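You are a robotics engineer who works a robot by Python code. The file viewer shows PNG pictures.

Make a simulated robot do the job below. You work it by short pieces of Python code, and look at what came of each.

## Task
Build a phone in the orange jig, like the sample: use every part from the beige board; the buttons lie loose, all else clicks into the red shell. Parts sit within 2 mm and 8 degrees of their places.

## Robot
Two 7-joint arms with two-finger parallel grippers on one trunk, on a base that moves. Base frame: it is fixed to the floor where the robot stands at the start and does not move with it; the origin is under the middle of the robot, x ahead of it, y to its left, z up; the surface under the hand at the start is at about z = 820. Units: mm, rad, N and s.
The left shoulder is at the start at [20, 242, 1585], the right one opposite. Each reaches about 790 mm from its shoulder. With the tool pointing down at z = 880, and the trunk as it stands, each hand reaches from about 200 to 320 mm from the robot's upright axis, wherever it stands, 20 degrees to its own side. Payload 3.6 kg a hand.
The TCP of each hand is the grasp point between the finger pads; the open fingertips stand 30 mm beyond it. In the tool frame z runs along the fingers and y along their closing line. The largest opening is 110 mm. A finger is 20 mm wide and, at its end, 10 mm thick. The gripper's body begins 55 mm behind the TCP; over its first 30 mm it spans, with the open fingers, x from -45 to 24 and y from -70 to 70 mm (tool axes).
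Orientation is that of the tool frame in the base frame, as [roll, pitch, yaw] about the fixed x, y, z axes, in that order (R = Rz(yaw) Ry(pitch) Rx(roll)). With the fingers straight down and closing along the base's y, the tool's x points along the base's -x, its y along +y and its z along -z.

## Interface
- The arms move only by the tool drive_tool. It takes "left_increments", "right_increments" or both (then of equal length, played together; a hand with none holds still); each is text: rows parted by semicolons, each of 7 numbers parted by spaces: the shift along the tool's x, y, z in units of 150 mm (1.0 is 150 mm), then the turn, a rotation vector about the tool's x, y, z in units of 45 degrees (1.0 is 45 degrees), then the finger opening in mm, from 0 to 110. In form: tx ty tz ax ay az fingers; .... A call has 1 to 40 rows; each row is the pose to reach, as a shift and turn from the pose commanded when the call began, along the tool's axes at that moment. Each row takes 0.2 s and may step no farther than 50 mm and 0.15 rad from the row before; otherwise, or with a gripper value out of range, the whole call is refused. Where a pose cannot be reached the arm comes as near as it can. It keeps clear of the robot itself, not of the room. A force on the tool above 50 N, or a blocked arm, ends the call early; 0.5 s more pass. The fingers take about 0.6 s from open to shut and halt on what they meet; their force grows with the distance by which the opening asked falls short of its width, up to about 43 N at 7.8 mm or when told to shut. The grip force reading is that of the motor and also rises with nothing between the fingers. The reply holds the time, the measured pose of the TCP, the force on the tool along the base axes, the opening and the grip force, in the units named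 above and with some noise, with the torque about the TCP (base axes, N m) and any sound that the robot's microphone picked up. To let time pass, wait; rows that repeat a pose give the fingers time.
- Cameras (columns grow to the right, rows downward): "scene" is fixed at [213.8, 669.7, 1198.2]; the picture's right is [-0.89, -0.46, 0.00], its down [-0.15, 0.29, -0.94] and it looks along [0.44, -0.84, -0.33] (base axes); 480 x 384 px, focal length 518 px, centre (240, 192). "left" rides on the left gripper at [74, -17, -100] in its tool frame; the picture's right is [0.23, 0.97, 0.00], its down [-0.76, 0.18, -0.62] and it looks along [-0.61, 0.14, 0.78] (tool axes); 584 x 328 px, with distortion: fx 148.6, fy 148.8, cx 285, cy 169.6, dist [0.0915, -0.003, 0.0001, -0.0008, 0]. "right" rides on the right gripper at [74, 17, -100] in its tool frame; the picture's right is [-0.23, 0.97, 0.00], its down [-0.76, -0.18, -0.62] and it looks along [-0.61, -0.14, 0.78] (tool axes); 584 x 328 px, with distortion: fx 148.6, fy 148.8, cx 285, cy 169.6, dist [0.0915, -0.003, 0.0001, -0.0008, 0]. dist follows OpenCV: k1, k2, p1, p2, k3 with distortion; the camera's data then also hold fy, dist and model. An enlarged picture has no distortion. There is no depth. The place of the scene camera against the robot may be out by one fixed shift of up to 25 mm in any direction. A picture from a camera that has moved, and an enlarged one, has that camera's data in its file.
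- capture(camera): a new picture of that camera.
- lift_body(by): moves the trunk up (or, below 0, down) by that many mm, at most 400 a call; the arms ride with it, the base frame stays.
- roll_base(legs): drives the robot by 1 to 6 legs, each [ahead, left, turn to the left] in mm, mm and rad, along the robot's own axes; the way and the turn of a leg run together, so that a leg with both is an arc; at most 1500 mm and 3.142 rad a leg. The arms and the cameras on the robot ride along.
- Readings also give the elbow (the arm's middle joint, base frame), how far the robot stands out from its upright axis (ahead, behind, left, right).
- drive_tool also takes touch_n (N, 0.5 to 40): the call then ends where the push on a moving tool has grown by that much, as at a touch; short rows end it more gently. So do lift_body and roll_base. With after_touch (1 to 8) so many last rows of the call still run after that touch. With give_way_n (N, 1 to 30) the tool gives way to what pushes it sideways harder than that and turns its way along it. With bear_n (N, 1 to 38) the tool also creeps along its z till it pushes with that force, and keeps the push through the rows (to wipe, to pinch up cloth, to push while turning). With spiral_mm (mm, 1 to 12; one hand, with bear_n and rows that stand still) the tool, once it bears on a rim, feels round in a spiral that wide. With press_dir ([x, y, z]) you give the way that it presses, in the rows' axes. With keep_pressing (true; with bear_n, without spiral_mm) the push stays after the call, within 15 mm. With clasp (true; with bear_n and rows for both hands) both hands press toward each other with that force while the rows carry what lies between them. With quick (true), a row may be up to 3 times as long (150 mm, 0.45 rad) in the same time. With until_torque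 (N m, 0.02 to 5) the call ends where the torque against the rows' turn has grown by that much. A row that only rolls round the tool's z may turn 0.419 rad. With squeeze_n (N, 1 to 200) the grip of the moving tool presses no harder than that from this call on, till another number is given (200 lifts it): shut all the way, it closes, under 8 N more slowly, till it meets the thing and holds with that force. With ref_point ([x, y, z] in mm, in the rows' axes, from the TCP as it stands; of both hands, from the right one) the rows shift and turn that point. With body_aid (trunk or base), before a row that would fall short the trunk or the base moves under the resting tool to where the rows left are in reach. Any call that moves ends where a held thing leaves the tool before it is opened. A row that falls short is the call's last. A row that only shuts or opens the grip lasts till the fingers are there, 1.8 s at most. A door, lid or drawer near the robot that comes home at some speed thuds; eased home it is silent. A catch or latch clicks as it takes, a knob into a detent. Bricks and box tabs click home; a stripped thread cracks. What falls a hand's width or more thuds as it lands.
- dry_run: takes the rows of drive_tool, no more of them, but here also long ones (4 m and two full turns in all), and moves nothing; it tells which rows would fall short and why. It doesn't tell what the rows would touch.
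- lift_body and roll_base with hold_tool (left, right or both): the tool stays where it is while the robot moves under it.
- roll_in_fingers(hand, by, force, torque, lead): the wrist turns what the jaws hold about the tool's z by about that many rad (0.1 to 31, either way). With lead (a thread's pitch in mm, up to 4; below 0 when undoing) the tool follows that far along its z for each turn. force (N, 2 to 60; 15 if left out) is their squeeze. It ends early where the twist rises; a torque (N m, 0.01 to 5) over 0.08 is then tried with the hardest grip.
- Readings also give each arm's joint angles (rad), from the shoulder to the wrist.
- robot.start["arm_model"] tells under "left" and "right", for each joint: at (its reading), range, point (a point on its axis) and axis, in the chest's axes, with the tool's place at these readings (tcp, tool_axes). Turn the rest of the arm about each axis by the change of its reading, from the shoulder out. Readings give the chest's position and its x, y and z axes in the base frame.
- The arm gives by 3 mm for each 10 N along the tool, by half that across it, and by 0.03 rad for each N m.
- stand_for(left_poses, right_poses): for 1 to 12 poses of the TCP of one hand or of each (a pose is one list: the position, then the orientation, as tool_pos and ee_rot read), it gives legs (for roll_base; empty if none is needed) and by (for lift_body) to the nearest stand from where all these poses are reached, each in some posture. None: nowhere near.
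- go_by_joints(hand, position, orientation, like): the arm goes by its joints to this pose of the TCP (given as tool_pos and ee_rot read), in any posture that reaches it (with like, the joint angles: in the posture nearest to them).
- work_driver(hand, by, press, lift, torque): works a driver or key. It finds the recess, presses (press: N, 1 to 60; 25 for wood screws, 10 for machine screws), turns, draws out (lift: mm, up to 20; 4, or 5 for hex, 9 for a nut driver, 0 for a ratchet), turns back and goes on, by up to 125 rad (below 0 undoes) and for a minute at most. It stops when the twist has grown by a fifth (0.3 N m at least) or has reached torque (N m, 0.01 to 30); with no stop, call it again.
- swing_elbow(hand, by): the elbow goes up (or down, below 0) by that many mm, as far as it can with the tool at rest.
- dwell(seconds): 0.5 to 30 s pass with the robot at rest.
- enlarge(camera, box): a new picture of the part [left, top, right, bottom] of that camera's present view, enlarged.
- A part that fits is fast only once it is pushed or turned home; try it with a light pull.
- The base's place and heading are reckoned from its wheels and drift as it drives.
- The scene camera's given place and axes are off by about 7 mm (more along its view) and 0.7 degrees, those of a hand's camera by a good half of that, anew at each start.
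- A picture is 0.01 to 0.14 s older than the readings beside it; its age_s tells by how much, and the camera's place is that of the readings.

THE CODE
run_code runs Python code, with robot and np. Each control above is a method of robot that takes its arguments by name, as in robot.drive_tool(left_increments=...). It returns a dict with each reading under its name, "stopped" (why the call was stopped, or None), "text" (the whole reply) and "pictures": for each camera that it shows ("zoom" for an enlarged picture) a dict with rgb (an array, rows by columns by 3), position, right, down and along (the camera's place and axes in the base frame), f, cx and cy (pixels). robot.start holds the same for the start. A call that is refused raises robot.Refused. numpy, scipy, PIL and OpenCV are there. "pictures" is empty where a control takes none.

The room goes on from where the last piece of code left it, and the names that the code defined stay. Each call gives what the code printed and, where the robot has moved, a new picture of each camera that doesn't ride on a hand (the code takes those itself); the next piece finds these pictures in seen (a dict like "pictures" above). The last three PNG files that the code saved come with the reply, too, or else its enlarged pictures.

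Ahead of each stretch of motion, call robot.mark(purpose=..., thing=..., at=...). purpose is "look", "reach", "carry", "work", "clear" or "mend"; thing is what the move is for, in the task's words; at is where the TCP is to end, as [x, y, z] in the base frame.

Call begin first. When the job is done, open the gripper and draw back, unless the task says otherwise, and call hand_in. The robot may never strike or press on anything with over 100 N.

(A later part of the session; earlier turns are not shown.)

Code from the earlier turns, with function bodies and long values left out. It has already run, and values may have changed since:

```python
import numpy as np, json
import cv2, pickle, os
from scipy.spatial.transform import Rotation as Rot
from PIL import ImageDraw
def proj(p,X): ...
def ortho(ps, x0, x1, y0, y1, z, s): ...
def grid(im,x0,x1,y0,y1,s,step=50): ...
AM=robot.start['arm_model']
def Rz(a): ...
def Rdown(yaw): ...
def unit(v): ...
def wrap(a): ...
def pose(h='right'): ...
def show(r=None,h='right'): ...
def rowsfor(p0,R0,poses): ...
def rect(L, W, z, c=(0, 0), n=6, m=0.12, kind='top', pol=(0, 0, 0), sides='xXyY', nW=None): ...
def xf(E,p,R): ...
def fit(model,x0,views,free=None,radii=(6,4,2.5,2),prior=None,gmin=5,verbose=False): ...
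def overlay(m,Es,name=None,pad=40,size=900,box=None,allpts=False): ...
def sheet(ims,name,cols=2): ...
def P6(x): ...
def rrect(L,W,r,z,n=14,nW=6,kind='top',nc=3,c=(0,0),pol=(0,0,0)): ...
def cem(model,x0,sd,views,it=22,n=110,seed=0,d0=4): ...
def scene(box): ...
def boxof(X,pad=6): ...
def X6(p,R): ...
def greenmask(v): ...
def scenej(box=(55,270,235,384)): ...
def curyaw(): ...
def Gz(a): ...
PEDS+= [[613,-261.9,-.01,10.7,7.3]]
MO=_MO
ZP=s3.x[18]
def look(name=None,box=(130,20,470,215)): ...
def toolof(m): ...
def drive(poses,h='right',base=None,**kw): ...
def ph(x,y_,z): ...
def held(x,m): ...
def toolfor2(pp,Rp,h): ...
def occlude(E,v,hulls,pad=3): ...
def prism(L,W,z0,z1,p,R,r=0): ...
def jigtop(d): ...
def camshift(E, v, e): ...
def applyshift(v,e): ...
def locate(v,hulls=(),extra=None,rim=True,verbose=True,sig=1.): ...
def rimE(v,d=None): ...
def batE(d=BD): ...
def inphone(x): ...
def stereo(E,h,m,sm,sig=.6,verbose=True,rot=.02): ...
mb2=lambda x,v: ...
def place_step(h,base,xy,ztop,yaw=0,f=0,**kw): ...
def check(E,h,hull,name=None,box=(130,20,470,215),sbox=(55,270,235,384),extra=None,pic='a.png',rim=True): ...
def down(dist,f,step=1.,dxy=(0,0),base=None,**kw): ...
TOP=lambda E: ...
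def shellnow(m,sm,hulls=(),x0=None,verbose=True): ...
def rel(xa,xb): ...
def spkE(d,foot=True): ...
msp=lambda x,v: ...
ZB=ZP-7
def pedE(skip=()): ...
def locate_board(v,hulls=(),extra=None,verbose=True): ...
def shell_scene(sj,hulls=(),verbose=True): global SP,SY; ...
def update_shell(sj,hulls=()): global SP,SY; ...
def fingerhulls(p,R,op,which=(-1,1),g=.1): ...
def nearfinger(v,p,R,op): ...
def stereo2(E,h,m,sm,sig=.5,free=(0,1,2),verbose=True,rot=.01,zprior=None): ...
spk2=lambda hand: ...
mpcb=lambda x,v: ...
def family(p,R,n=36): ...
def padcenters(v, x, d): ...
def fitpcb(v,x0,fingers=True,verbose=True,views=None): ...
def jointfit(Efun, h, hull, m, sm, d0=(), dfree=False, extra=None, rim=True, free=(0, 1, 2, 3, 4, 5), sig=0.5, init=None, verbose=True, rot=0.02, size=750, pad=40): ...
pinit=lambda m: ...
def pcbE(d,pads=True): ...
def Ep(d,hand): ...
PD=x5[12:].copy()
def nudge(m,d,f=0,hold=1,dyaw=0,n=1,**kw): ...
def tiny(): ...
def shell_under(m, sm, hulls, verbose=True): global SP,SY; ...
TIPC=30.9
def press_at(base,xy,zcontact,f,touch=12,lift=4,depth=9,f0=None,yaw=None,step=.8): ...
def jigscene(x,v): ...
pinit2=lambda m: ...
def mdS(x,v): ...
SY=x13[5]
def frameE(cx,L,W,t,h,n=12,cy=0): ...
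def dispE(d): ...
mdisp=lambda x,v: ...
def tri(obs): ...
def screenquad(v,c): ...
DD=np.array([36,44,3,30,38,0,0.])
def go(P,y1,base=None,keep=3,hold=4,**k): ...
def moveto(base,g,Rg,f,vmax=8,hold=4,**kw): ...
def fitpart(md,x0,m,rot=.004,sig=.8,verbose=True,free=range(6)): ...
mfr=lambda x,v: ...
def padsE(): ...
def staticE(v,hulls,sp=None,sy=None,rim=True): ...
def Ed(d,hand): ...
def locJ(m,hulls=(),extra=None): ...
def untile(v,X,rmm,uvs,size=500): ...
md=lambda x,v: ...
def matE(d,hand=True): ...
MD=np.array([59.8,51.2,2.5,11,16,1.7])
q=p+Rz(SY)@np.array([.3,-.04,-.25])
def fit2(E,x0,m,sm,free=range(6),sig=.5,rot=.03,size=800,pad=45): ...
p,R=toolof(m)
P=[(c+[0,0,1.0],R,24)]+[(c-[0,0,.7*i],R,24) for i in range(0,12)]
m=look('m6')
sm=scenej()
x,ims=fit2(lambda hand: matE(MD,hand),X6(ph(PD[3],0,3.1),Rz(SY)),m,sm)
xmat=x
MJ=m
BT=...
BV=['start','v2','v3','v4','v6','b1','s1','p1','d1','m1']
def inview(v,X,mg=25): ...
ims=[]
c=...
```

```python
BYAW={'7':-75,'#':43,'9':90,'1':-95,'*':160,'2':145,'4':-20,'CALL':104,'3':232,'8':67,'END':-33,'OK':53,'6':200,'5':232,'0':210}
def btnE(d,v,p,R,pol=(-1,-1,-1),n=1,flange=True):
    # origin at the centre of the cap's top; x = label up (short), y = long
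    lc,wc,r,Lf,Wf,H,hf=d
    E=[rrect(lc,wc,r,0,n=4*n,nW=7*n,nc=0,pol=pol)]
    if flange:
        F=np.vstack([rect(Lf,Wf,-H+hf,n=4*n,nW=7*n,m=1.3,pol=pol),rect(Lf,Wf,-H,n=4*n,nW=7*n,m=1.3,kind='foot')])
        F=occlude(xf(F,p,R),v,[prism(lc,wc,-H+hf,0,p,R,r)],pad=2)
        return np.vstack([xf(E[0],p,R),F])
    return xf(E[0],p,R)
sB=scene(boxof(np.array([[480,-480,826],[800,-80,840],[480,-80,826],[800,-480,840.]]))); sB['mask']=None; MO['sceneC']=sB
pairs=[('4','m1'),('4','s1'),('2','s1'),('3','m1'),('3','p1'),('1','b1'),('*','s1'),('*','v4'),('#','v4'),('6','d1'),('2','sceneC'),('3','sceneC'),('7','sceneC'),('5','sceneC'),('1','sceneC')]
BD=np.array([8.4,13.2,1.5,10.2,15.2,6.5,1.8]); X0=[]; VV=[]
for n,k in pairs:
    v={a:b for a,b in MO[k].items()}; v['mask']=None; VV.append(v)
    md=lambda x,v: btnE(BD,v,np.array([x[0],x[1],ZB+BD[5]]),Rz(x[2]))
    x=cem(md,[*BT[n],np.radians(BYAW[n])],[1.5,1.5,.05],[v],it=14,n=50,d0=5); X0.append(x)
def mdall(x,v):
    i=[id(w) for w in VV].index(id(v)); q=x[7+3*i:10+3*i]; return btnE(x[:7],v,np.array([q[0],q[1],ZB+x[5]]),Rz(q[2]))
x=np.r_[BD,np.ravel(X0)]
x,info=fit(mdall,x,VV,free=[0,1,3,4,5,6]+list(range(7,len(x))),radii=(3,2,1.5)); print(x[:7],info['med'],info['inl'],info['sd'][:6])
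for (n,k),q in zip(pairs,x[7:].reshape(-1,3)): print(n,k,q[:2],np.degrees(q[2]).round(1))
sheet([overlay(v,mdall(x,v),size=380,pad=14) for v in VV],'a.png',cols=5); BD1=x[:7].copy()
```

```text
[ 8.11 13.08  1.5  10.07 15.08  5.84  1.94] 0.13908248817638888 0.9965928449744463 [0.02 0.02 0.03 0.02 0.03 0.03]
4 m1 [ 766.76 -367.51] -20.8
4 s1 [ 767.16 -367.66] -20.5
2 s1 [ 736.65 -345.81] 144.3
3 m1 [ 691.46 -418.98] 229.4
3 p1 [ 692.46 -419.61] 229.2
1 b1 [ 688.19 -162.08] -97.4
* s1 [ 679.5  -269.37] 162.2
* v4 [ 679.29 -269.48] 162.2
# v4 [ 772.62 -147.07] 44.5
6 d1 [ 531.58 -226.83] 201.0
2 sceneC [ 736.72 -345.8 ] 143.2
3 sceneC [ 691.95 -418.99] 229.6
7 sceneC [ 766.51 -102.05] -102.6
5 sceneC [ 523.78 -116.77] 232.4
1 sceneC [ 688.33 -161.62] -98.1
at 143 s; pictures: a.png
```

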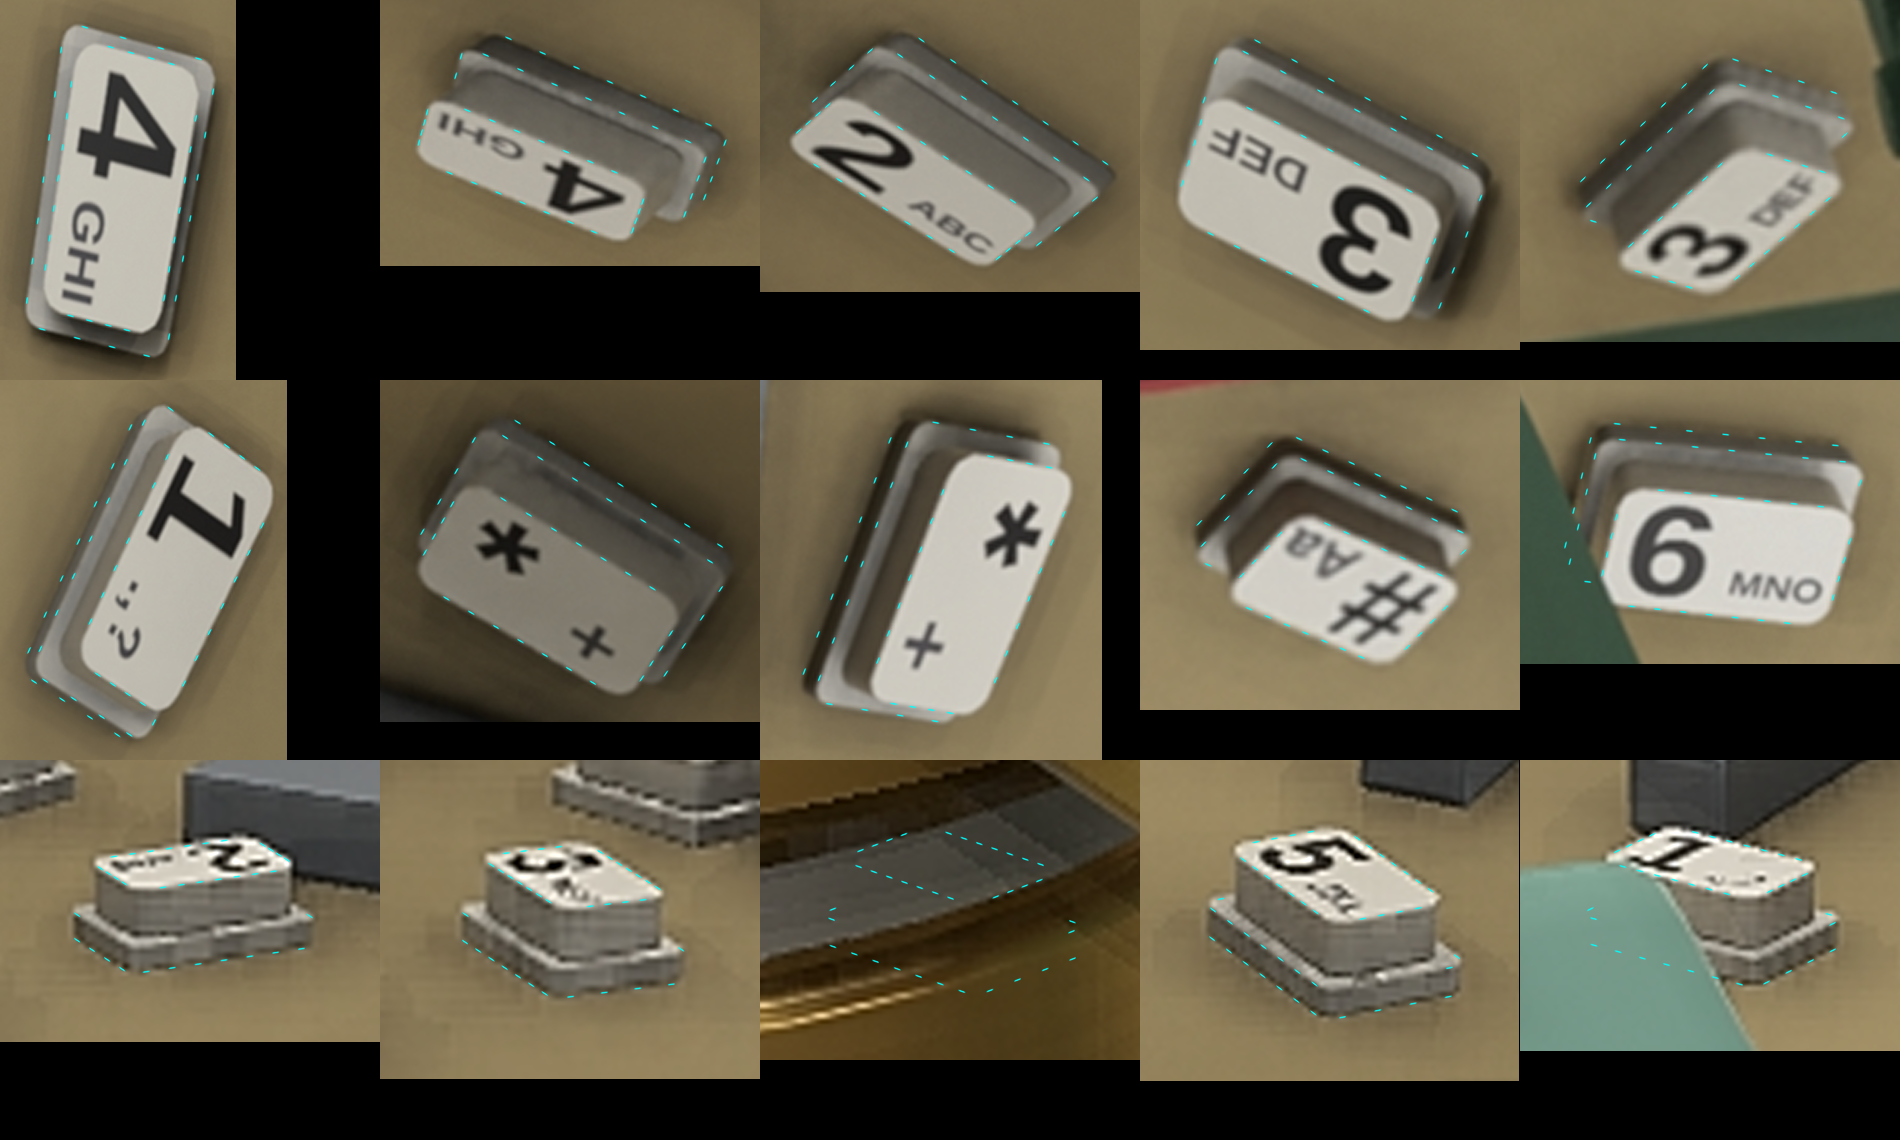

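```python
BD=np.array([8.05,13.05,1.5,10.05,15.05,5.8,1.95])
BT={'7':(772,-104),'#':(772.6,-147),'9':(721,-109),'1':(688.2,-162),'*':(679.4,-269.4),'2':(736.7,-345.8),'4':(767,-367.6),'CALL':(785,-336),'3':(692,-419),'8':(698,-454),'END':(610,-398),'OK':(499,-415),'6':(531.6,-226.8),'5':(523.8,-116.8),'0':(499.5,-88)}
BVW={'7':['v3','start'],'#':['v4','v3','start'],'9':['v3','start'],'1':['b1','start'],'*':['s1','v4'],'2':['s1','v3'],'4':['s1','v3'],'CALL':['s1','v3'],'3':['p1','start','sceneC'],'8':['start','sceneC'],'END':['d1','start'],'OK':['d1','start'],'6':['start','sceneC'],'5':['start','sceneC'],'0':['start','sceneC']}
POL={n:(-1,-1,-1) for n in BT}; POL.update(CALL=(0,0,0),END=(0,0,0),OK=(0,0,0))
BP={}; ims=[]
for n in BT:
    V=[{a:b for a,b in MO[k].items() if a!='mask'} for k in BVW[n]]
    md=lambda x,v: btnE(BD,v,np.array([x[0],x[1],ZB+BD[5]]),Rz(x[2]),POL[n])
    x=cem(md,[*BT[n],np.radians(BYAW[n])],[1.5,1.5,.05],V,it=14,n=50,d0=4)
    x,info=fit(md,x,V,radii=(3,2,1.5)); BP[n]=x; print(n,x[:2],np.degrees(x[2]).round(1),info['n'],'%.2f %.2f'%(info['med'],info['inl']))
    ims+=[overlay(v,md(x,v),size=300,pad=10) for v in V[:2]]
sheet(ims,'a.png',cols=6)
bx=(470,810,-500,-60); s=3
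def drawmap(v,name):
    I=grid(ortho(v,*bx,ZP,s),*bx,s); d=ImageDraw.Draw(I)
    for q in PEDS:
        c=np.array([(a*q[3]/2,b*q[4]/2,0) for a,b in((1,1),(-1,1),(-1,-1),(1,-1),(1,1))])@Rz(q[2]).T+[q[0],q[1],0]
        d.line([((bx[3]-w[1])*s,(bx[1]-w[0])*s) for w in c],fill=(255,0,255))
    I.save(name)
drawmap(MO['start'],'b.png'); drawmap(MO['sceneC'],'c.png')
```

```text
7 [770.89 -99.16] -75.4 [41, 6] 0.23 0.98
# [ 772.64 -147.21] 44.4 [46, 44, 37] 0.28 1.00
9 [ 720.62 -107.1 ] 90.3 [37, 0] 0.22 0.97
1 [ 688.19 -162.08] -97.4 [44, 35] 0.17 0.90
* [ 679.34 -269.4 ] 162.4 [37, 44] 0.39 0.93
2 [ 736.61 -345.78] 144.2 [44, 27] 0.15 0.99
4 [ 767.05 -367.63] -20.8 [43, 22] 0.25 0.98
CALL [ 785.25 -336.86] 104.4 [41, 43] 0.34 0.98
3 [ 692.46 -419.62] 229.4 [45, 31, 35] 0.32 0.98
8 [ 699.42 -453.56] 68.4 [31, 37] 0.35 0.99
END [ 610.65 -400.15] -33.4 [44, 25] 0.30 1.00
OK [ 499.32 -417.08] 52.0 [45, 31] 0.30 0.97
6 [ 530.23 -226.9 ] 201.3 [39, 37] 0.27 1.00
5 [ 524.17 -116.79] 232.6 [42, 43] 0.32 0.99
0 [500.74 -85.46] 207.5 [45, 19] 0.18 0.89
at 143 s; pictures: a.png, b.png, c.png
```

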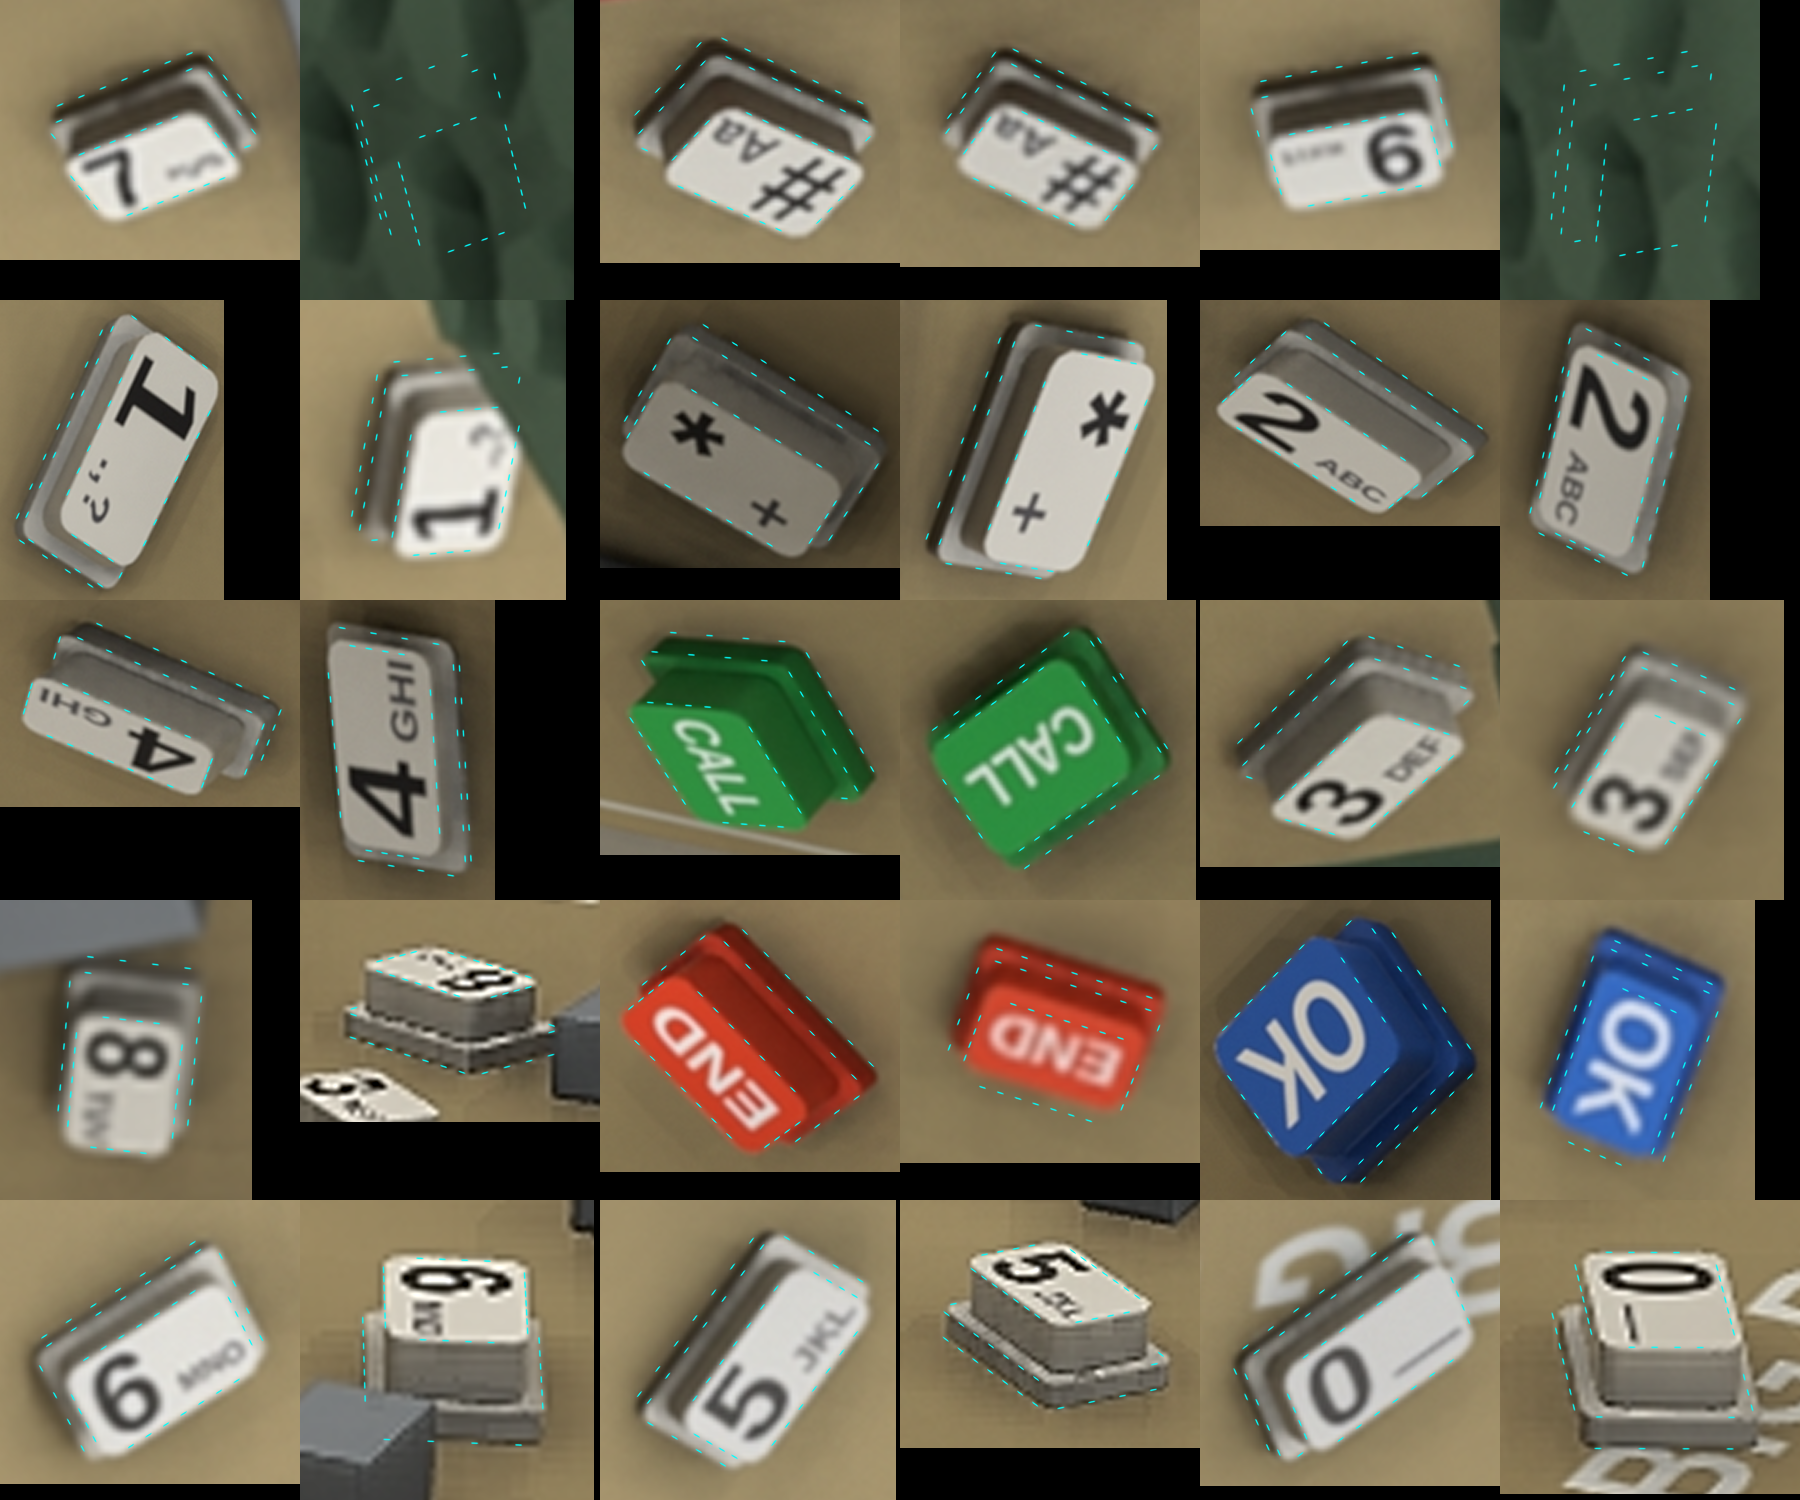

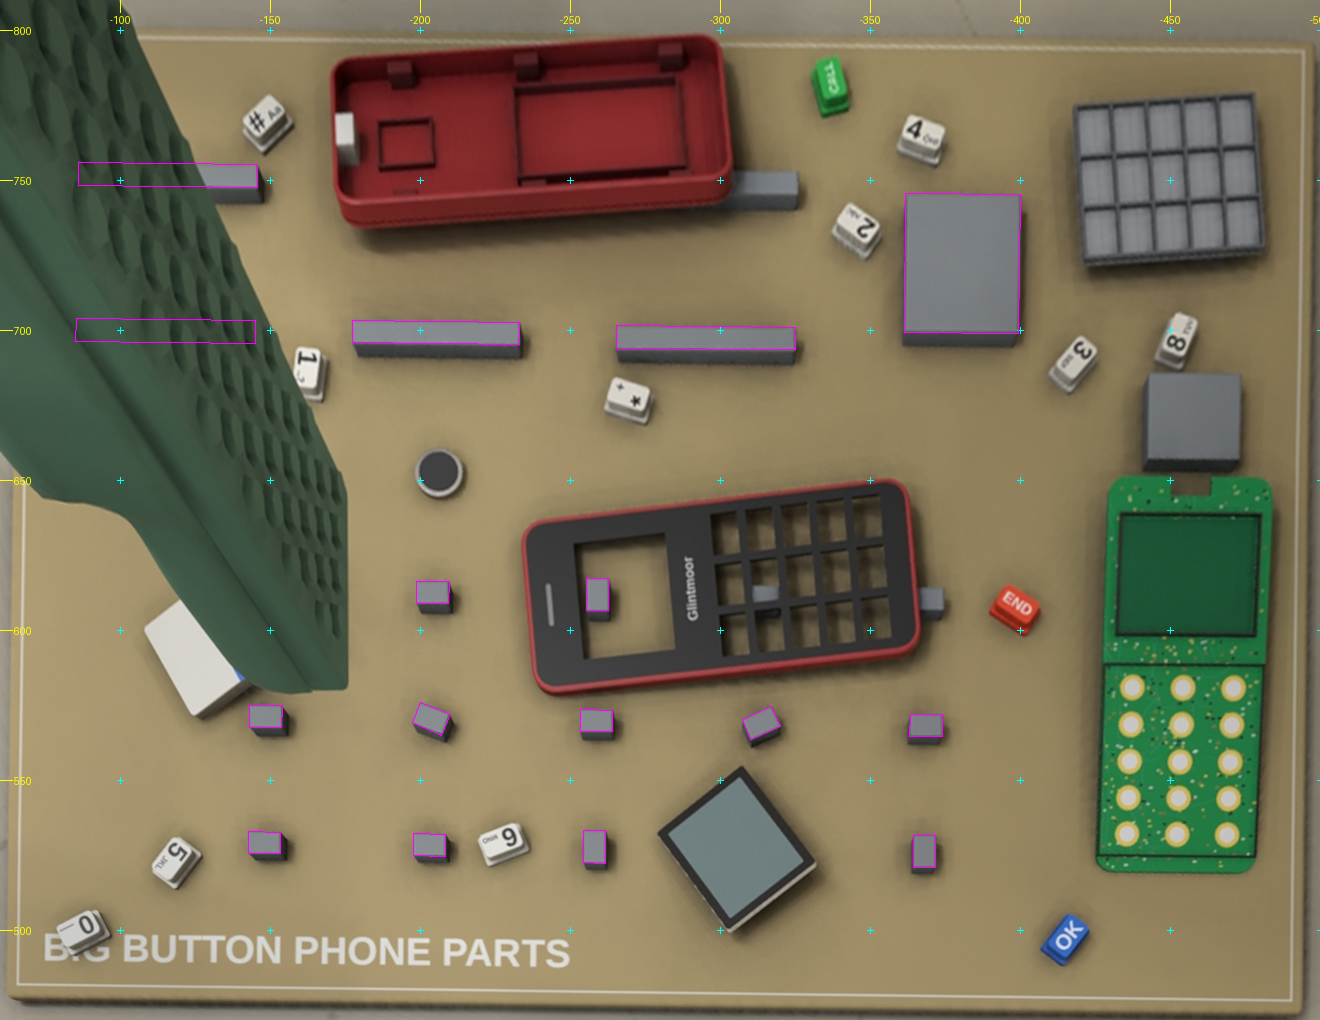

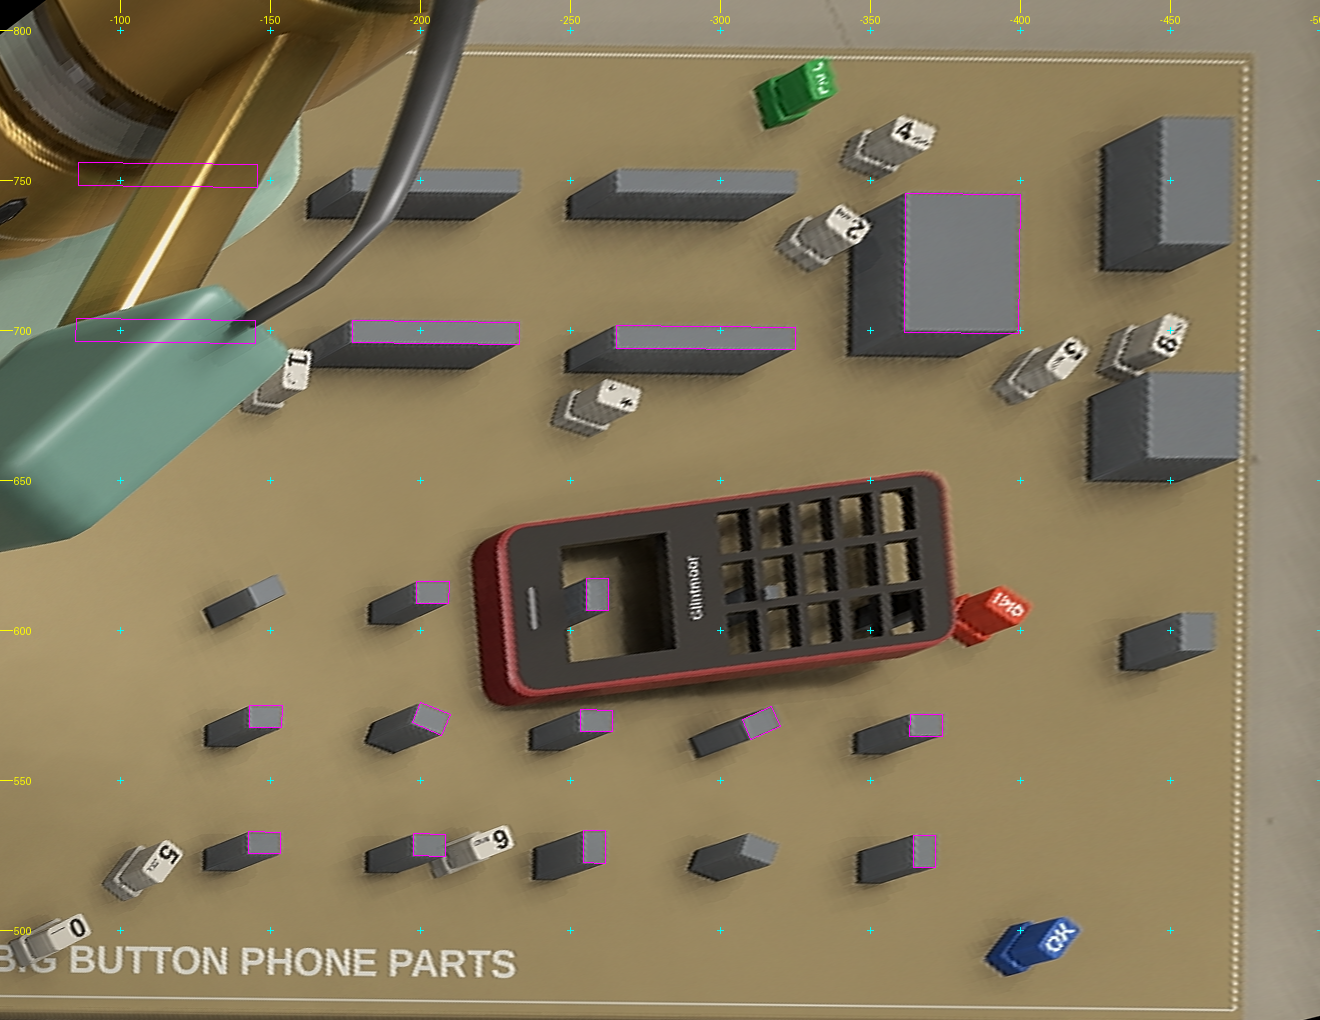

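```python
BP['END'][:2]=[609.3,-398.3]; BP['OK'][:2]=[498,-415.5]
EXTRA=[[750,-205.3,1.56,56,7.5],[749.5,-295.5,1.56,60,7.5],[671.7,-457.3,-.01,28.5,32.5],[750,-459,-.01,42,23],[610.6,-369,1.56,10.7,7.3],[599.3,-459,-.01,12.5,10.5],[613,-149,2.,10.7,7.3],[526.7,-313,1.2,10.7,7.3]]
def poly(cx,cy,a,L,W,n=40):
    t=np.linspace(-1,1,n); o=np.ones(n); c=np.vstack([np.c_[t*L/2,o*W/2],np.c_[t*L/2,-o*W/2],np.c_[o*L/2,t*W/2],np.c_[-o*L/2,t*W/2]])
    return c@Rz(a)[:2,:2].T+[cx,cy]
def sd_box(P,q):
    d=abs((P-q[:2])@Rz(q[2])[:2,:2])-np.array(q[3:5])/2; return np.linalg.norm(np.maximum(d,0),axis=1)+np.minimum(d.max(1),0)
OBST=[np.array(q,float) for q in PEDS+EXTRA]+[np.array([613,-301,np.radians(94.5),132,60.])]
def clear(n,a,gap=2.5,off=0):
    x=BP[n]; ang=x[2]+np.radians(a); half=(BD[1] if a%180==0 else BD[0])/2; c=99
    for s in(-1,1):
        q=x[:2]+Rz(ang)[:2,:2]@[off,s*(half+gap+5)]; P=poly(*q,ang,20,10)
        c=min([c]+[sd_box(P,o).min() for o in OBST]+[sd_box(P,np.r_[BP[k],8,13]).min() for k in BP if k!=n])
    return c
for n in ['CALL','OK','END','1','2','3','4','5','6','7','8','9','*','0','#']:
    print(n,BP[n][:2].round(0),'long-axis grip clear %.1f'%clear(n,0),'short %.1f'%clear(n,90),'| pick yaw for a=180/360/270:',[int((np.degrees(BP[n][2])+a)%360) for a in(180,360,270)])
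tiny()
```

```text
CALL [ 785. -337.] long-axis grip clear 9.6 short 10.1 | pick yaw for a=180/360/270: [284, 104, 14]
OK [ 498. -416.] long-axis grip clear 38.5 short 32.0 | pick yaw for a=180/360/270: [232, 52, 322]
END [ 609. -398.] long-axis grip clear 2.6 short 8.7 | pick yaw for a=180/360/270: [146, 326, 236]
1 [ 688. -162.] long-axis grip clear 3.3 short -0.5 | pick yaw for a=180/360/270: [82, 262, 172]
2 [ 737. -346.] long-axis grip clear -5.3 short -1.5 | pick yaw for a=180/360/270: [324, 144, 54]
3 [ 692. -420.] long-axis grip clear 9.3 short 2.8 | pick yaw for a=180/360/270: [49, 229, 139]
4 [ 767. -368.] long-axis grip clear 5.6 short 2.6 | pick yaw for a=180/360/270: [159, 339, 249]
5 [ 524. -117.] long-axis grip clear 6.5 short 7.5 | pick yaw for a=180/360/270: [52, 232, 142]
6 [ 530. -227.] long-axis grip clear -1.9 short 6.5 | pick yaw for a=180/360/270: [21, 201, 111]
7 [771. -99.] long-axis grip clear -3.7 short 1.4 | pick yaw for a=180/360/270: [104, 284, 194]
8 [ 699. -454.] long-axis grip clear -7.9 short -1.8 | pick yaw for a=180/360/270: [248, 68, 338]
9 [ 721. -107.] long-axis grip clear -2.0 short 6.9 | pick yaw for a=180/360/270: [270, 90, 0]
* [ 679. -269.] long-axis grip clear 2.9 short -2.9 | pick yaw for a=180/360/270: [342, 162, 72]
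0 [501. -85.] long-axis grip clear 12.0 short 21.0 | pick yaw for a=180/360/270: [27, 207, 117]
# [ 773. -147.] long-axis grip clear -2.9 short 3.3 | pick yaw for a=180/360/270: [224, 44, 314]
at 143 s; pictures: a.png
```

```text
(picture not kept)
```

```python
CELL={n:(2-i//3,1-i%3) for i,n in enumerate(['CALL','OK','END','1','2','3','4','5','6','7','8','9','*','0','#'])}
# name, camera side in the button's frame, tool shift along its x, pick yaw, place yaw
PLAN=[('7',270,0,194,271),('4',360,3,339,361),('1',360,3,262,361),('CALL',180,-3,284,181),('*',180,3,342,181),('5',270,1.5,142,271),('0',270,1.5,117,271),('OK',270,1.5,322,271),('END',270,1.5,236,271),('6',270,1.5,111,271),('#',270,1.5,314,271),('3',270,0,139,271),('9',270,0,360,271),('2',270,0,414,271),('8',270,0,338,271)]
for n,a,off,y0,y1 in PLAN:
    x=BP[n]; Rg=Rz(x[2])@Gz(np.radians(a)); Q,E=family(np.r_[x[:2],861],Rg); k=Q[:,5]<0
    print(n,'clear',[round(clear(n,a,2.5,o),1) for o in(off-3,off,off+3)],'postures',k.sum(),'j7',Q[k,6].min().round(2) if k.any() else None,Q[k,6].max().round(2) if k.any() else None,'j5',(Q[k,4].min().round(2),Q[k,4].max().round(2)) if k.any() else None)
print(AM['right']['range'])
x,ims=fit2(Ed(DD,True)[:104],X6(ph(32.2,0.2,2.6),Rz(SY)),MJ,sm); xdis=x
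sheet(ims,'a.png')
```

```text
7 clear [np.float64(4.4), np.float64(1.4), np.float64(-1.3)] postures 28 j7 -0.86 1.02 j5 (np.float64(-1.47), np.float64(1.87))
4 clear [np.float64(5.6), np.float64(8.4), np.float64(9.2)] postures 27 j7 -2.99 2.99 j5 (np.float64(-1.42), np.float64(2.68))
1 clear [np.float64(3.3), np.float64(0.3), np.float64(-2.4)] postures 28 j7 -2.64 0.11 j5 (np.float64(-0.98), np.float64(1.38))
CALL clear [np.float64(9.9), np.float64(11.2), np.float64(9.6)] postures 29 j7 -2.64 -1.29 j5 (np.float64(-1.49), np.float64(2.61))
* clear [np.float64(2.9), np.float64(0.7), np.float64(-0.2)] postures 25 j7 -2.9 2.91 j5 (np.float64(-0.93), np.float64(1.47))
5 clear [np.float64(6.2), np.float64(8.9), np.float64(11.7)] postures 14 j7 1.38 2.99 j5 (np.float64(0.6), np.float64(0.95))
0 clear [np.float64(19.5), np.float64(22.5), np.float64(25.5)] postures 13 j7 -2.96 2.99 j5 (np.float64(0.5), np.float64(0.91))
OK clear [np.float64(32.0), np.float64(32.0), np.float64(32.2)] postures 19 j7 -2.97 2.99 j5 (np.float64(-0.73), np.float64(1.28))
END clear [np.float64(7.2), np.float64(10.2), np.float64(13.2)] postures 27 j7 -2.62 -0.39 j5 (np.float64(-0.9), np.float64(1.79))
6 clear [np.float64(8.0), np.float64(5.0), np.float64(2.0)] postures 20 j7 -2.83 2.89 j5 (np.float64(-0.28), np.float64(1.0))
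# clear [np.float64(1.8), np.float64(4.8), np.float64(7.8)] postures 26 j7 -2.96 -1.18 j5 (np.float64(-1.07), np.float64(1.92))
3 clear [np.float64(3.0), np.float64(2.8), np.float64(2.9)] postures 32 j7 -0.53 1.11 j5 (np.float64(-1.19), np.float64(2.37))
9 clear [np.float64(3.9), np.float64(6.9), np.float64(9.9)] postures 26 j7 -2.98 2.87 j5 (np.float64(-1.21), np.float64(1.58))
2 clear [np.float64(-3.7), np.float64(-1.5), np.float64(0.9)] postures 28 j7 1.1 2.82 j5 (np.float64(-1.31), np.float64(2.15))
8 clear [np.float64(-4.6), np.float64(-1.8), np.float64(1.0)] postures 30 j7 -2.97 2.96 j5 (np.float64(-1.22), np.float64(2.65))
[[-1.15192, 2.96706], [-0.40143, 2.56563], [-2.56563, 2.56563], [0.03491, 2.51327], [-2.86234, 2.86234], [-2.86234, 2.86234], [-3.00197, 3.00197]]
part in phone [32.47  0.16  2.6 ] [0.04 0.04 0.42] [51, 97] 0.08 1.00
at 143 s; pictures: a.png
```

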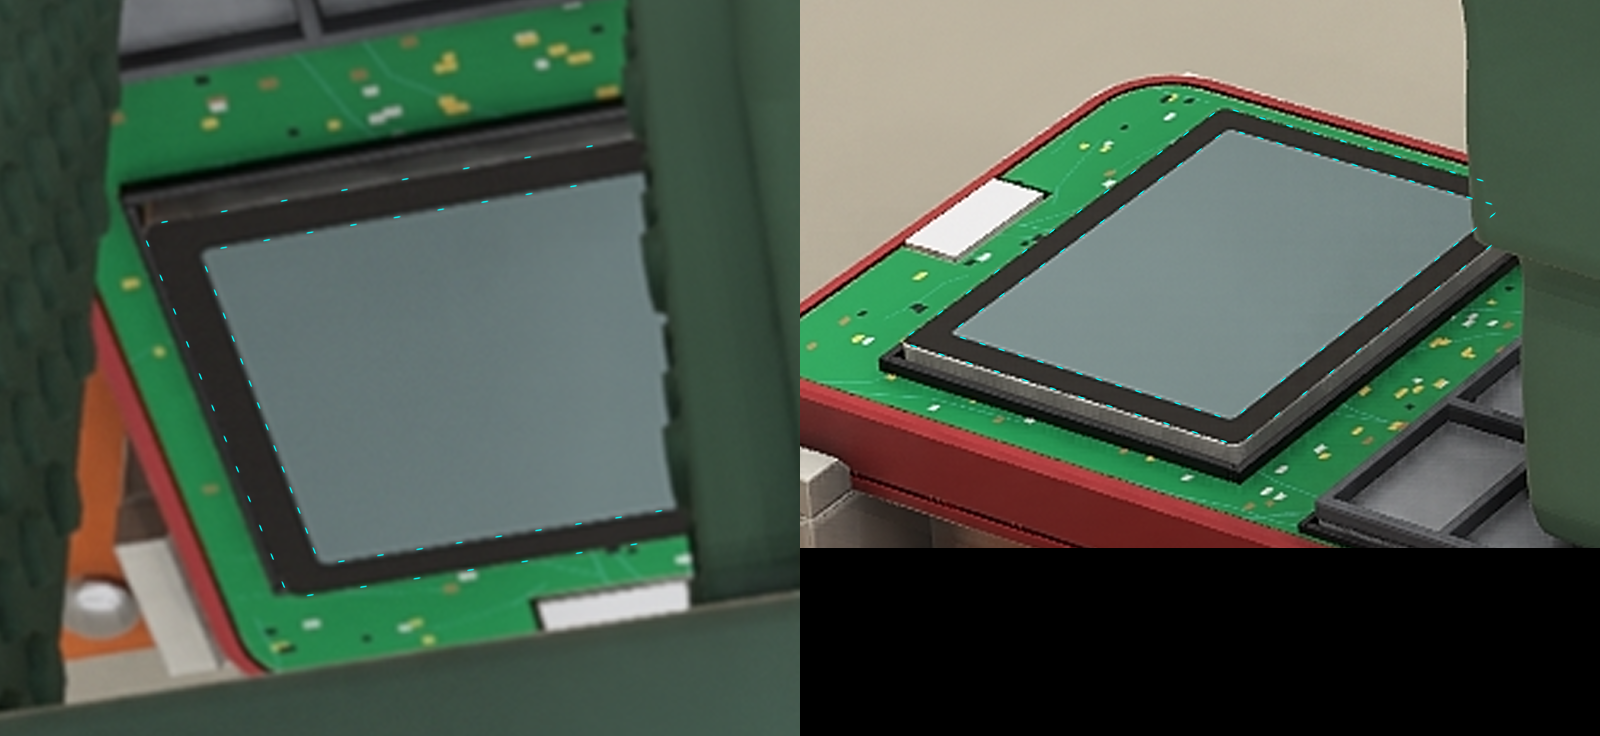

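```python
def cellxy(n): return P6(xmat)[0]+Rz(xmat[5])@np.array([11.8*CELL[n][0],16.8*CELL[n][1],0])
def trip(n,yprev,y0,y1):
    p0,R0=pose(); c=np.degrees(curyaw()); j=np.r_[cellxy(n)[:2],895]; b=np.r_[BP[n][:2],868]; W=[]
    for (pa,ya),(pb,yb) in zip([(p0,c),(j,yprev),(b,y0)],[(j,yprev),(b,y0),(j,y1)]):
        k=6
        for s in np.linspace(0,1,k+1)[1:]: W.append((pa+(pb-pa)*s+[0,0,20*(0<s<1)],Rdown(np.radians(ya+(yb-ya)*s)),20))
    return robot.dry_run(right_increments=rowsfor(p0,R0,W))['text']
yp=181
for n,a,off,y0,y1 in PLAN:
    t=trip(n,yp,y0,y1); print(n,yp,y0,y1,t[:330].replace('\n',' | ')); yp=y1
ims=[]
for k in ['start','s1','p1','d1','sceneC','v3']:
    im=ortho(MO[k],575,655,-375,-228,ZP+7,6).copy(); cv2.putText(im,k,(4,18),0,.6,(255,255,0),2); ims.append(im)
sheet(ims,'a.png',cols=2)
```

```text
7 181 194 271 every row is in reach
4 271 339 361 every row is in reach
1 361 262 361 every row is in reach
CALL 361 284 181 every row is in reach
* 181 342 181 every row is in reach
5 181 142 271 every row is in reach
0 271 117 271 every row is in reach
OK 271 322 271 every row is in reach
END 271 236 271 every row is in reach
6 271 111 271 every row is in reach
# 271 314 271 every row is in reach
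3 271 139 271 every row is in reach
9 271 360 271 every row is in reach
2 271 414 271 right hand would fall short: row 12, 13 (row 12: joint 7 at its end (1 is at the shoulder); short by 56.0 mm and 0.227 rad; another posture of the arm reaches the last pose; with body_aid the robot looks for a place from which the rows are in reach)
8 271 338 271 every row is in reach
at 143 s; pictures: scene, a.png
```

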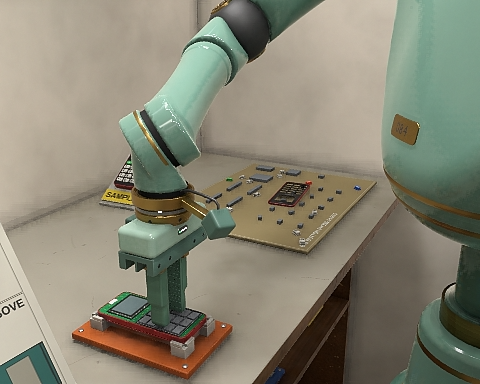

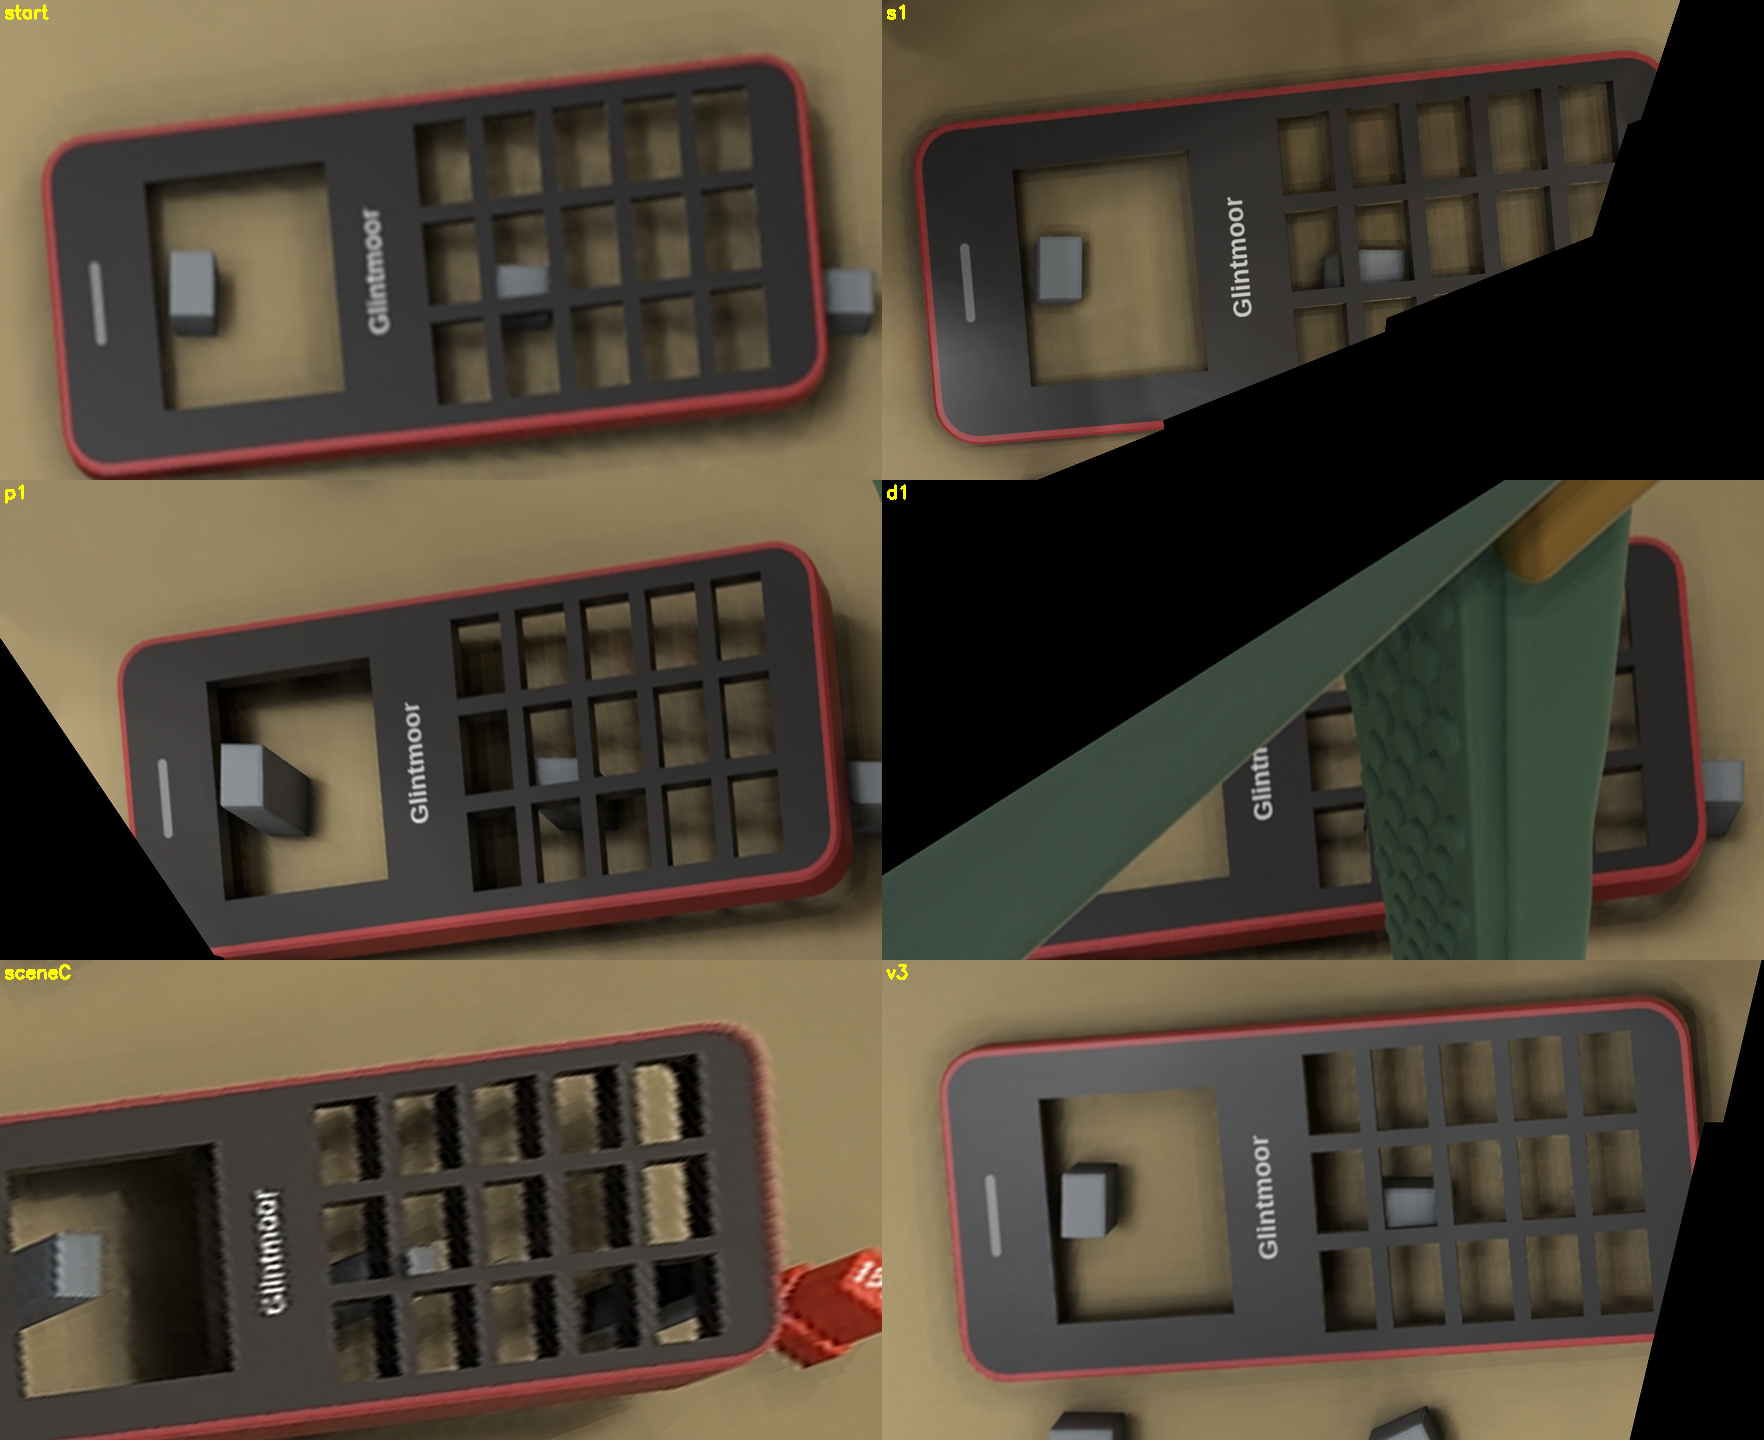

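```python
def unortho(v,uv,x1=655,y1=-228,z=ZP+7,s=6): return proj(v,[[x1-uv[1]/s,y1-uv[0]/s,z]])[0]
# window corners (top-right, top-left of the phone) and far corners of the hole field
obs={'start':[(144,183),(164,410),(747,86),(770,369)],'p1':[(206,682-480),(226,899-480),(760,572-480),(783,849-480)],'v3':[(1038-882,1099-960),(1057-882,1324-960),(1630-882,1031-960),(1654-882,1310-960)]}
C=np.array([tri([(MO[k],unortho(MO[k],obs[k][i])) for k in obs]) for i in range(4)]); print(C)
ex=unit(C[0]+C[1]-C[2]-C[3]); ey=unit(C[1]+C[3]-C[0]-C[2]); ez=unit(np.cross(ex,ey)); ey=np.cross(ez,ex); Rc=np.c_[ex,ey,ez]
pc=(C[2]+C[3])/2+ex*(26.79+23.6+4.6); print(pc,np.degrees(Rot.from_matrix(Rc).as_euler('xyz')),(C-pc)@Rc)
def covE(d,holes=True,foot=True):
    hl,hw,wx,wl,ww,L,W,r,H,Li,Wi=d; E=[rect(wl,ww,0,(wx,0),n=10,m=1.5),rrect(Li,Wi,r-2,0,n=24,nW=10,nc=2,pol=(1,0,0))]
    if foot: E+=[rrect(L,W,r,-H,n=24,nW=10,nc=2,kind='foot'),rrect(L,W,r,-1,n=24,nW=10,nc=2,kind='sil')]
    if holes:
        for i in range(-2,3):
            for j in(-1,0,1): E.append(rect(hl,hw,0,(PD[3]+11.8*i,16.8*j),n=2,nW=3,m=2.))
    return np.vstack(E)
CD=np.array([9.2,14.2,32.1,30,38,130,58,8,7,126,54.])
V=[{a:b for a,b in MO[k].items() if a!='mask'} for k in ['start','p1','v3','s1','sceneC']]
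def mdc(x,v):
    i=[id(w) for w in V].index(id(v)); return xf(covE(x[6:17],foot=False),x[:3]+x[17+3*i:20+3*i],P6(x)[1])
x=np.r_[X6(pc,Rc),CD,np.zeros(15)]
x=cem(mdc,x,np.r_[.5,.5,.5,.005,.005,.005,np.zeros(26)],V,it=8,n=40,d0=3)
x,info=fit(mdc,x,V,free=list(range(11))+[15,16]+list(range(17,32)),radii=(3,2,1.5),prior=lambda x:x[17:]/.3); print(x[:3],np.degrees(x[3:6]),x[6:17],x[17:].reshape(-1,3),info['med'],info['inl'])
xc0=x[:6].copy(); CD=x[6:17].copy()
sheet([overlay(v,np.vstack([mdc(x,v)]),size=900,pad=25) for v in (V[1],V[2],V[3],V[4])],'a.png')
```

```text
[[ 629.69 -250.89  832.02]
 [ 591.09 -254.3   832.06]
 [ 642.61 -352.82  837.66]
 [ 595.46 -356.74  837.44]]
[ 614.4  -300.06  834.6 ] [-0.13  3.08 94.84] [[ 47.78 -19.38  -0.06]
 [ 47.64  19.38   0.06]
 [-55.03 -23.66   0.06]
 [-54.95  23.66  -0.06]]
[ 614.31 -300.03  834.67] [ 0.05  3.12 94.95] [  8.97  14.    32.2   30.98  38.99 130.    58.     8.     7.   126.42  54.87] [[-0.   -0.02 -0.  ]
 [-0.38 -0.72  0.49]
 [ 0.02 -0.07  0.05]
 [ 0.11  0.09 -0.04]
 [-0.04  0.53 -0.05]] 0.12148942082312733 0.9850088183421517
at 143 s; pictures: a.png
```

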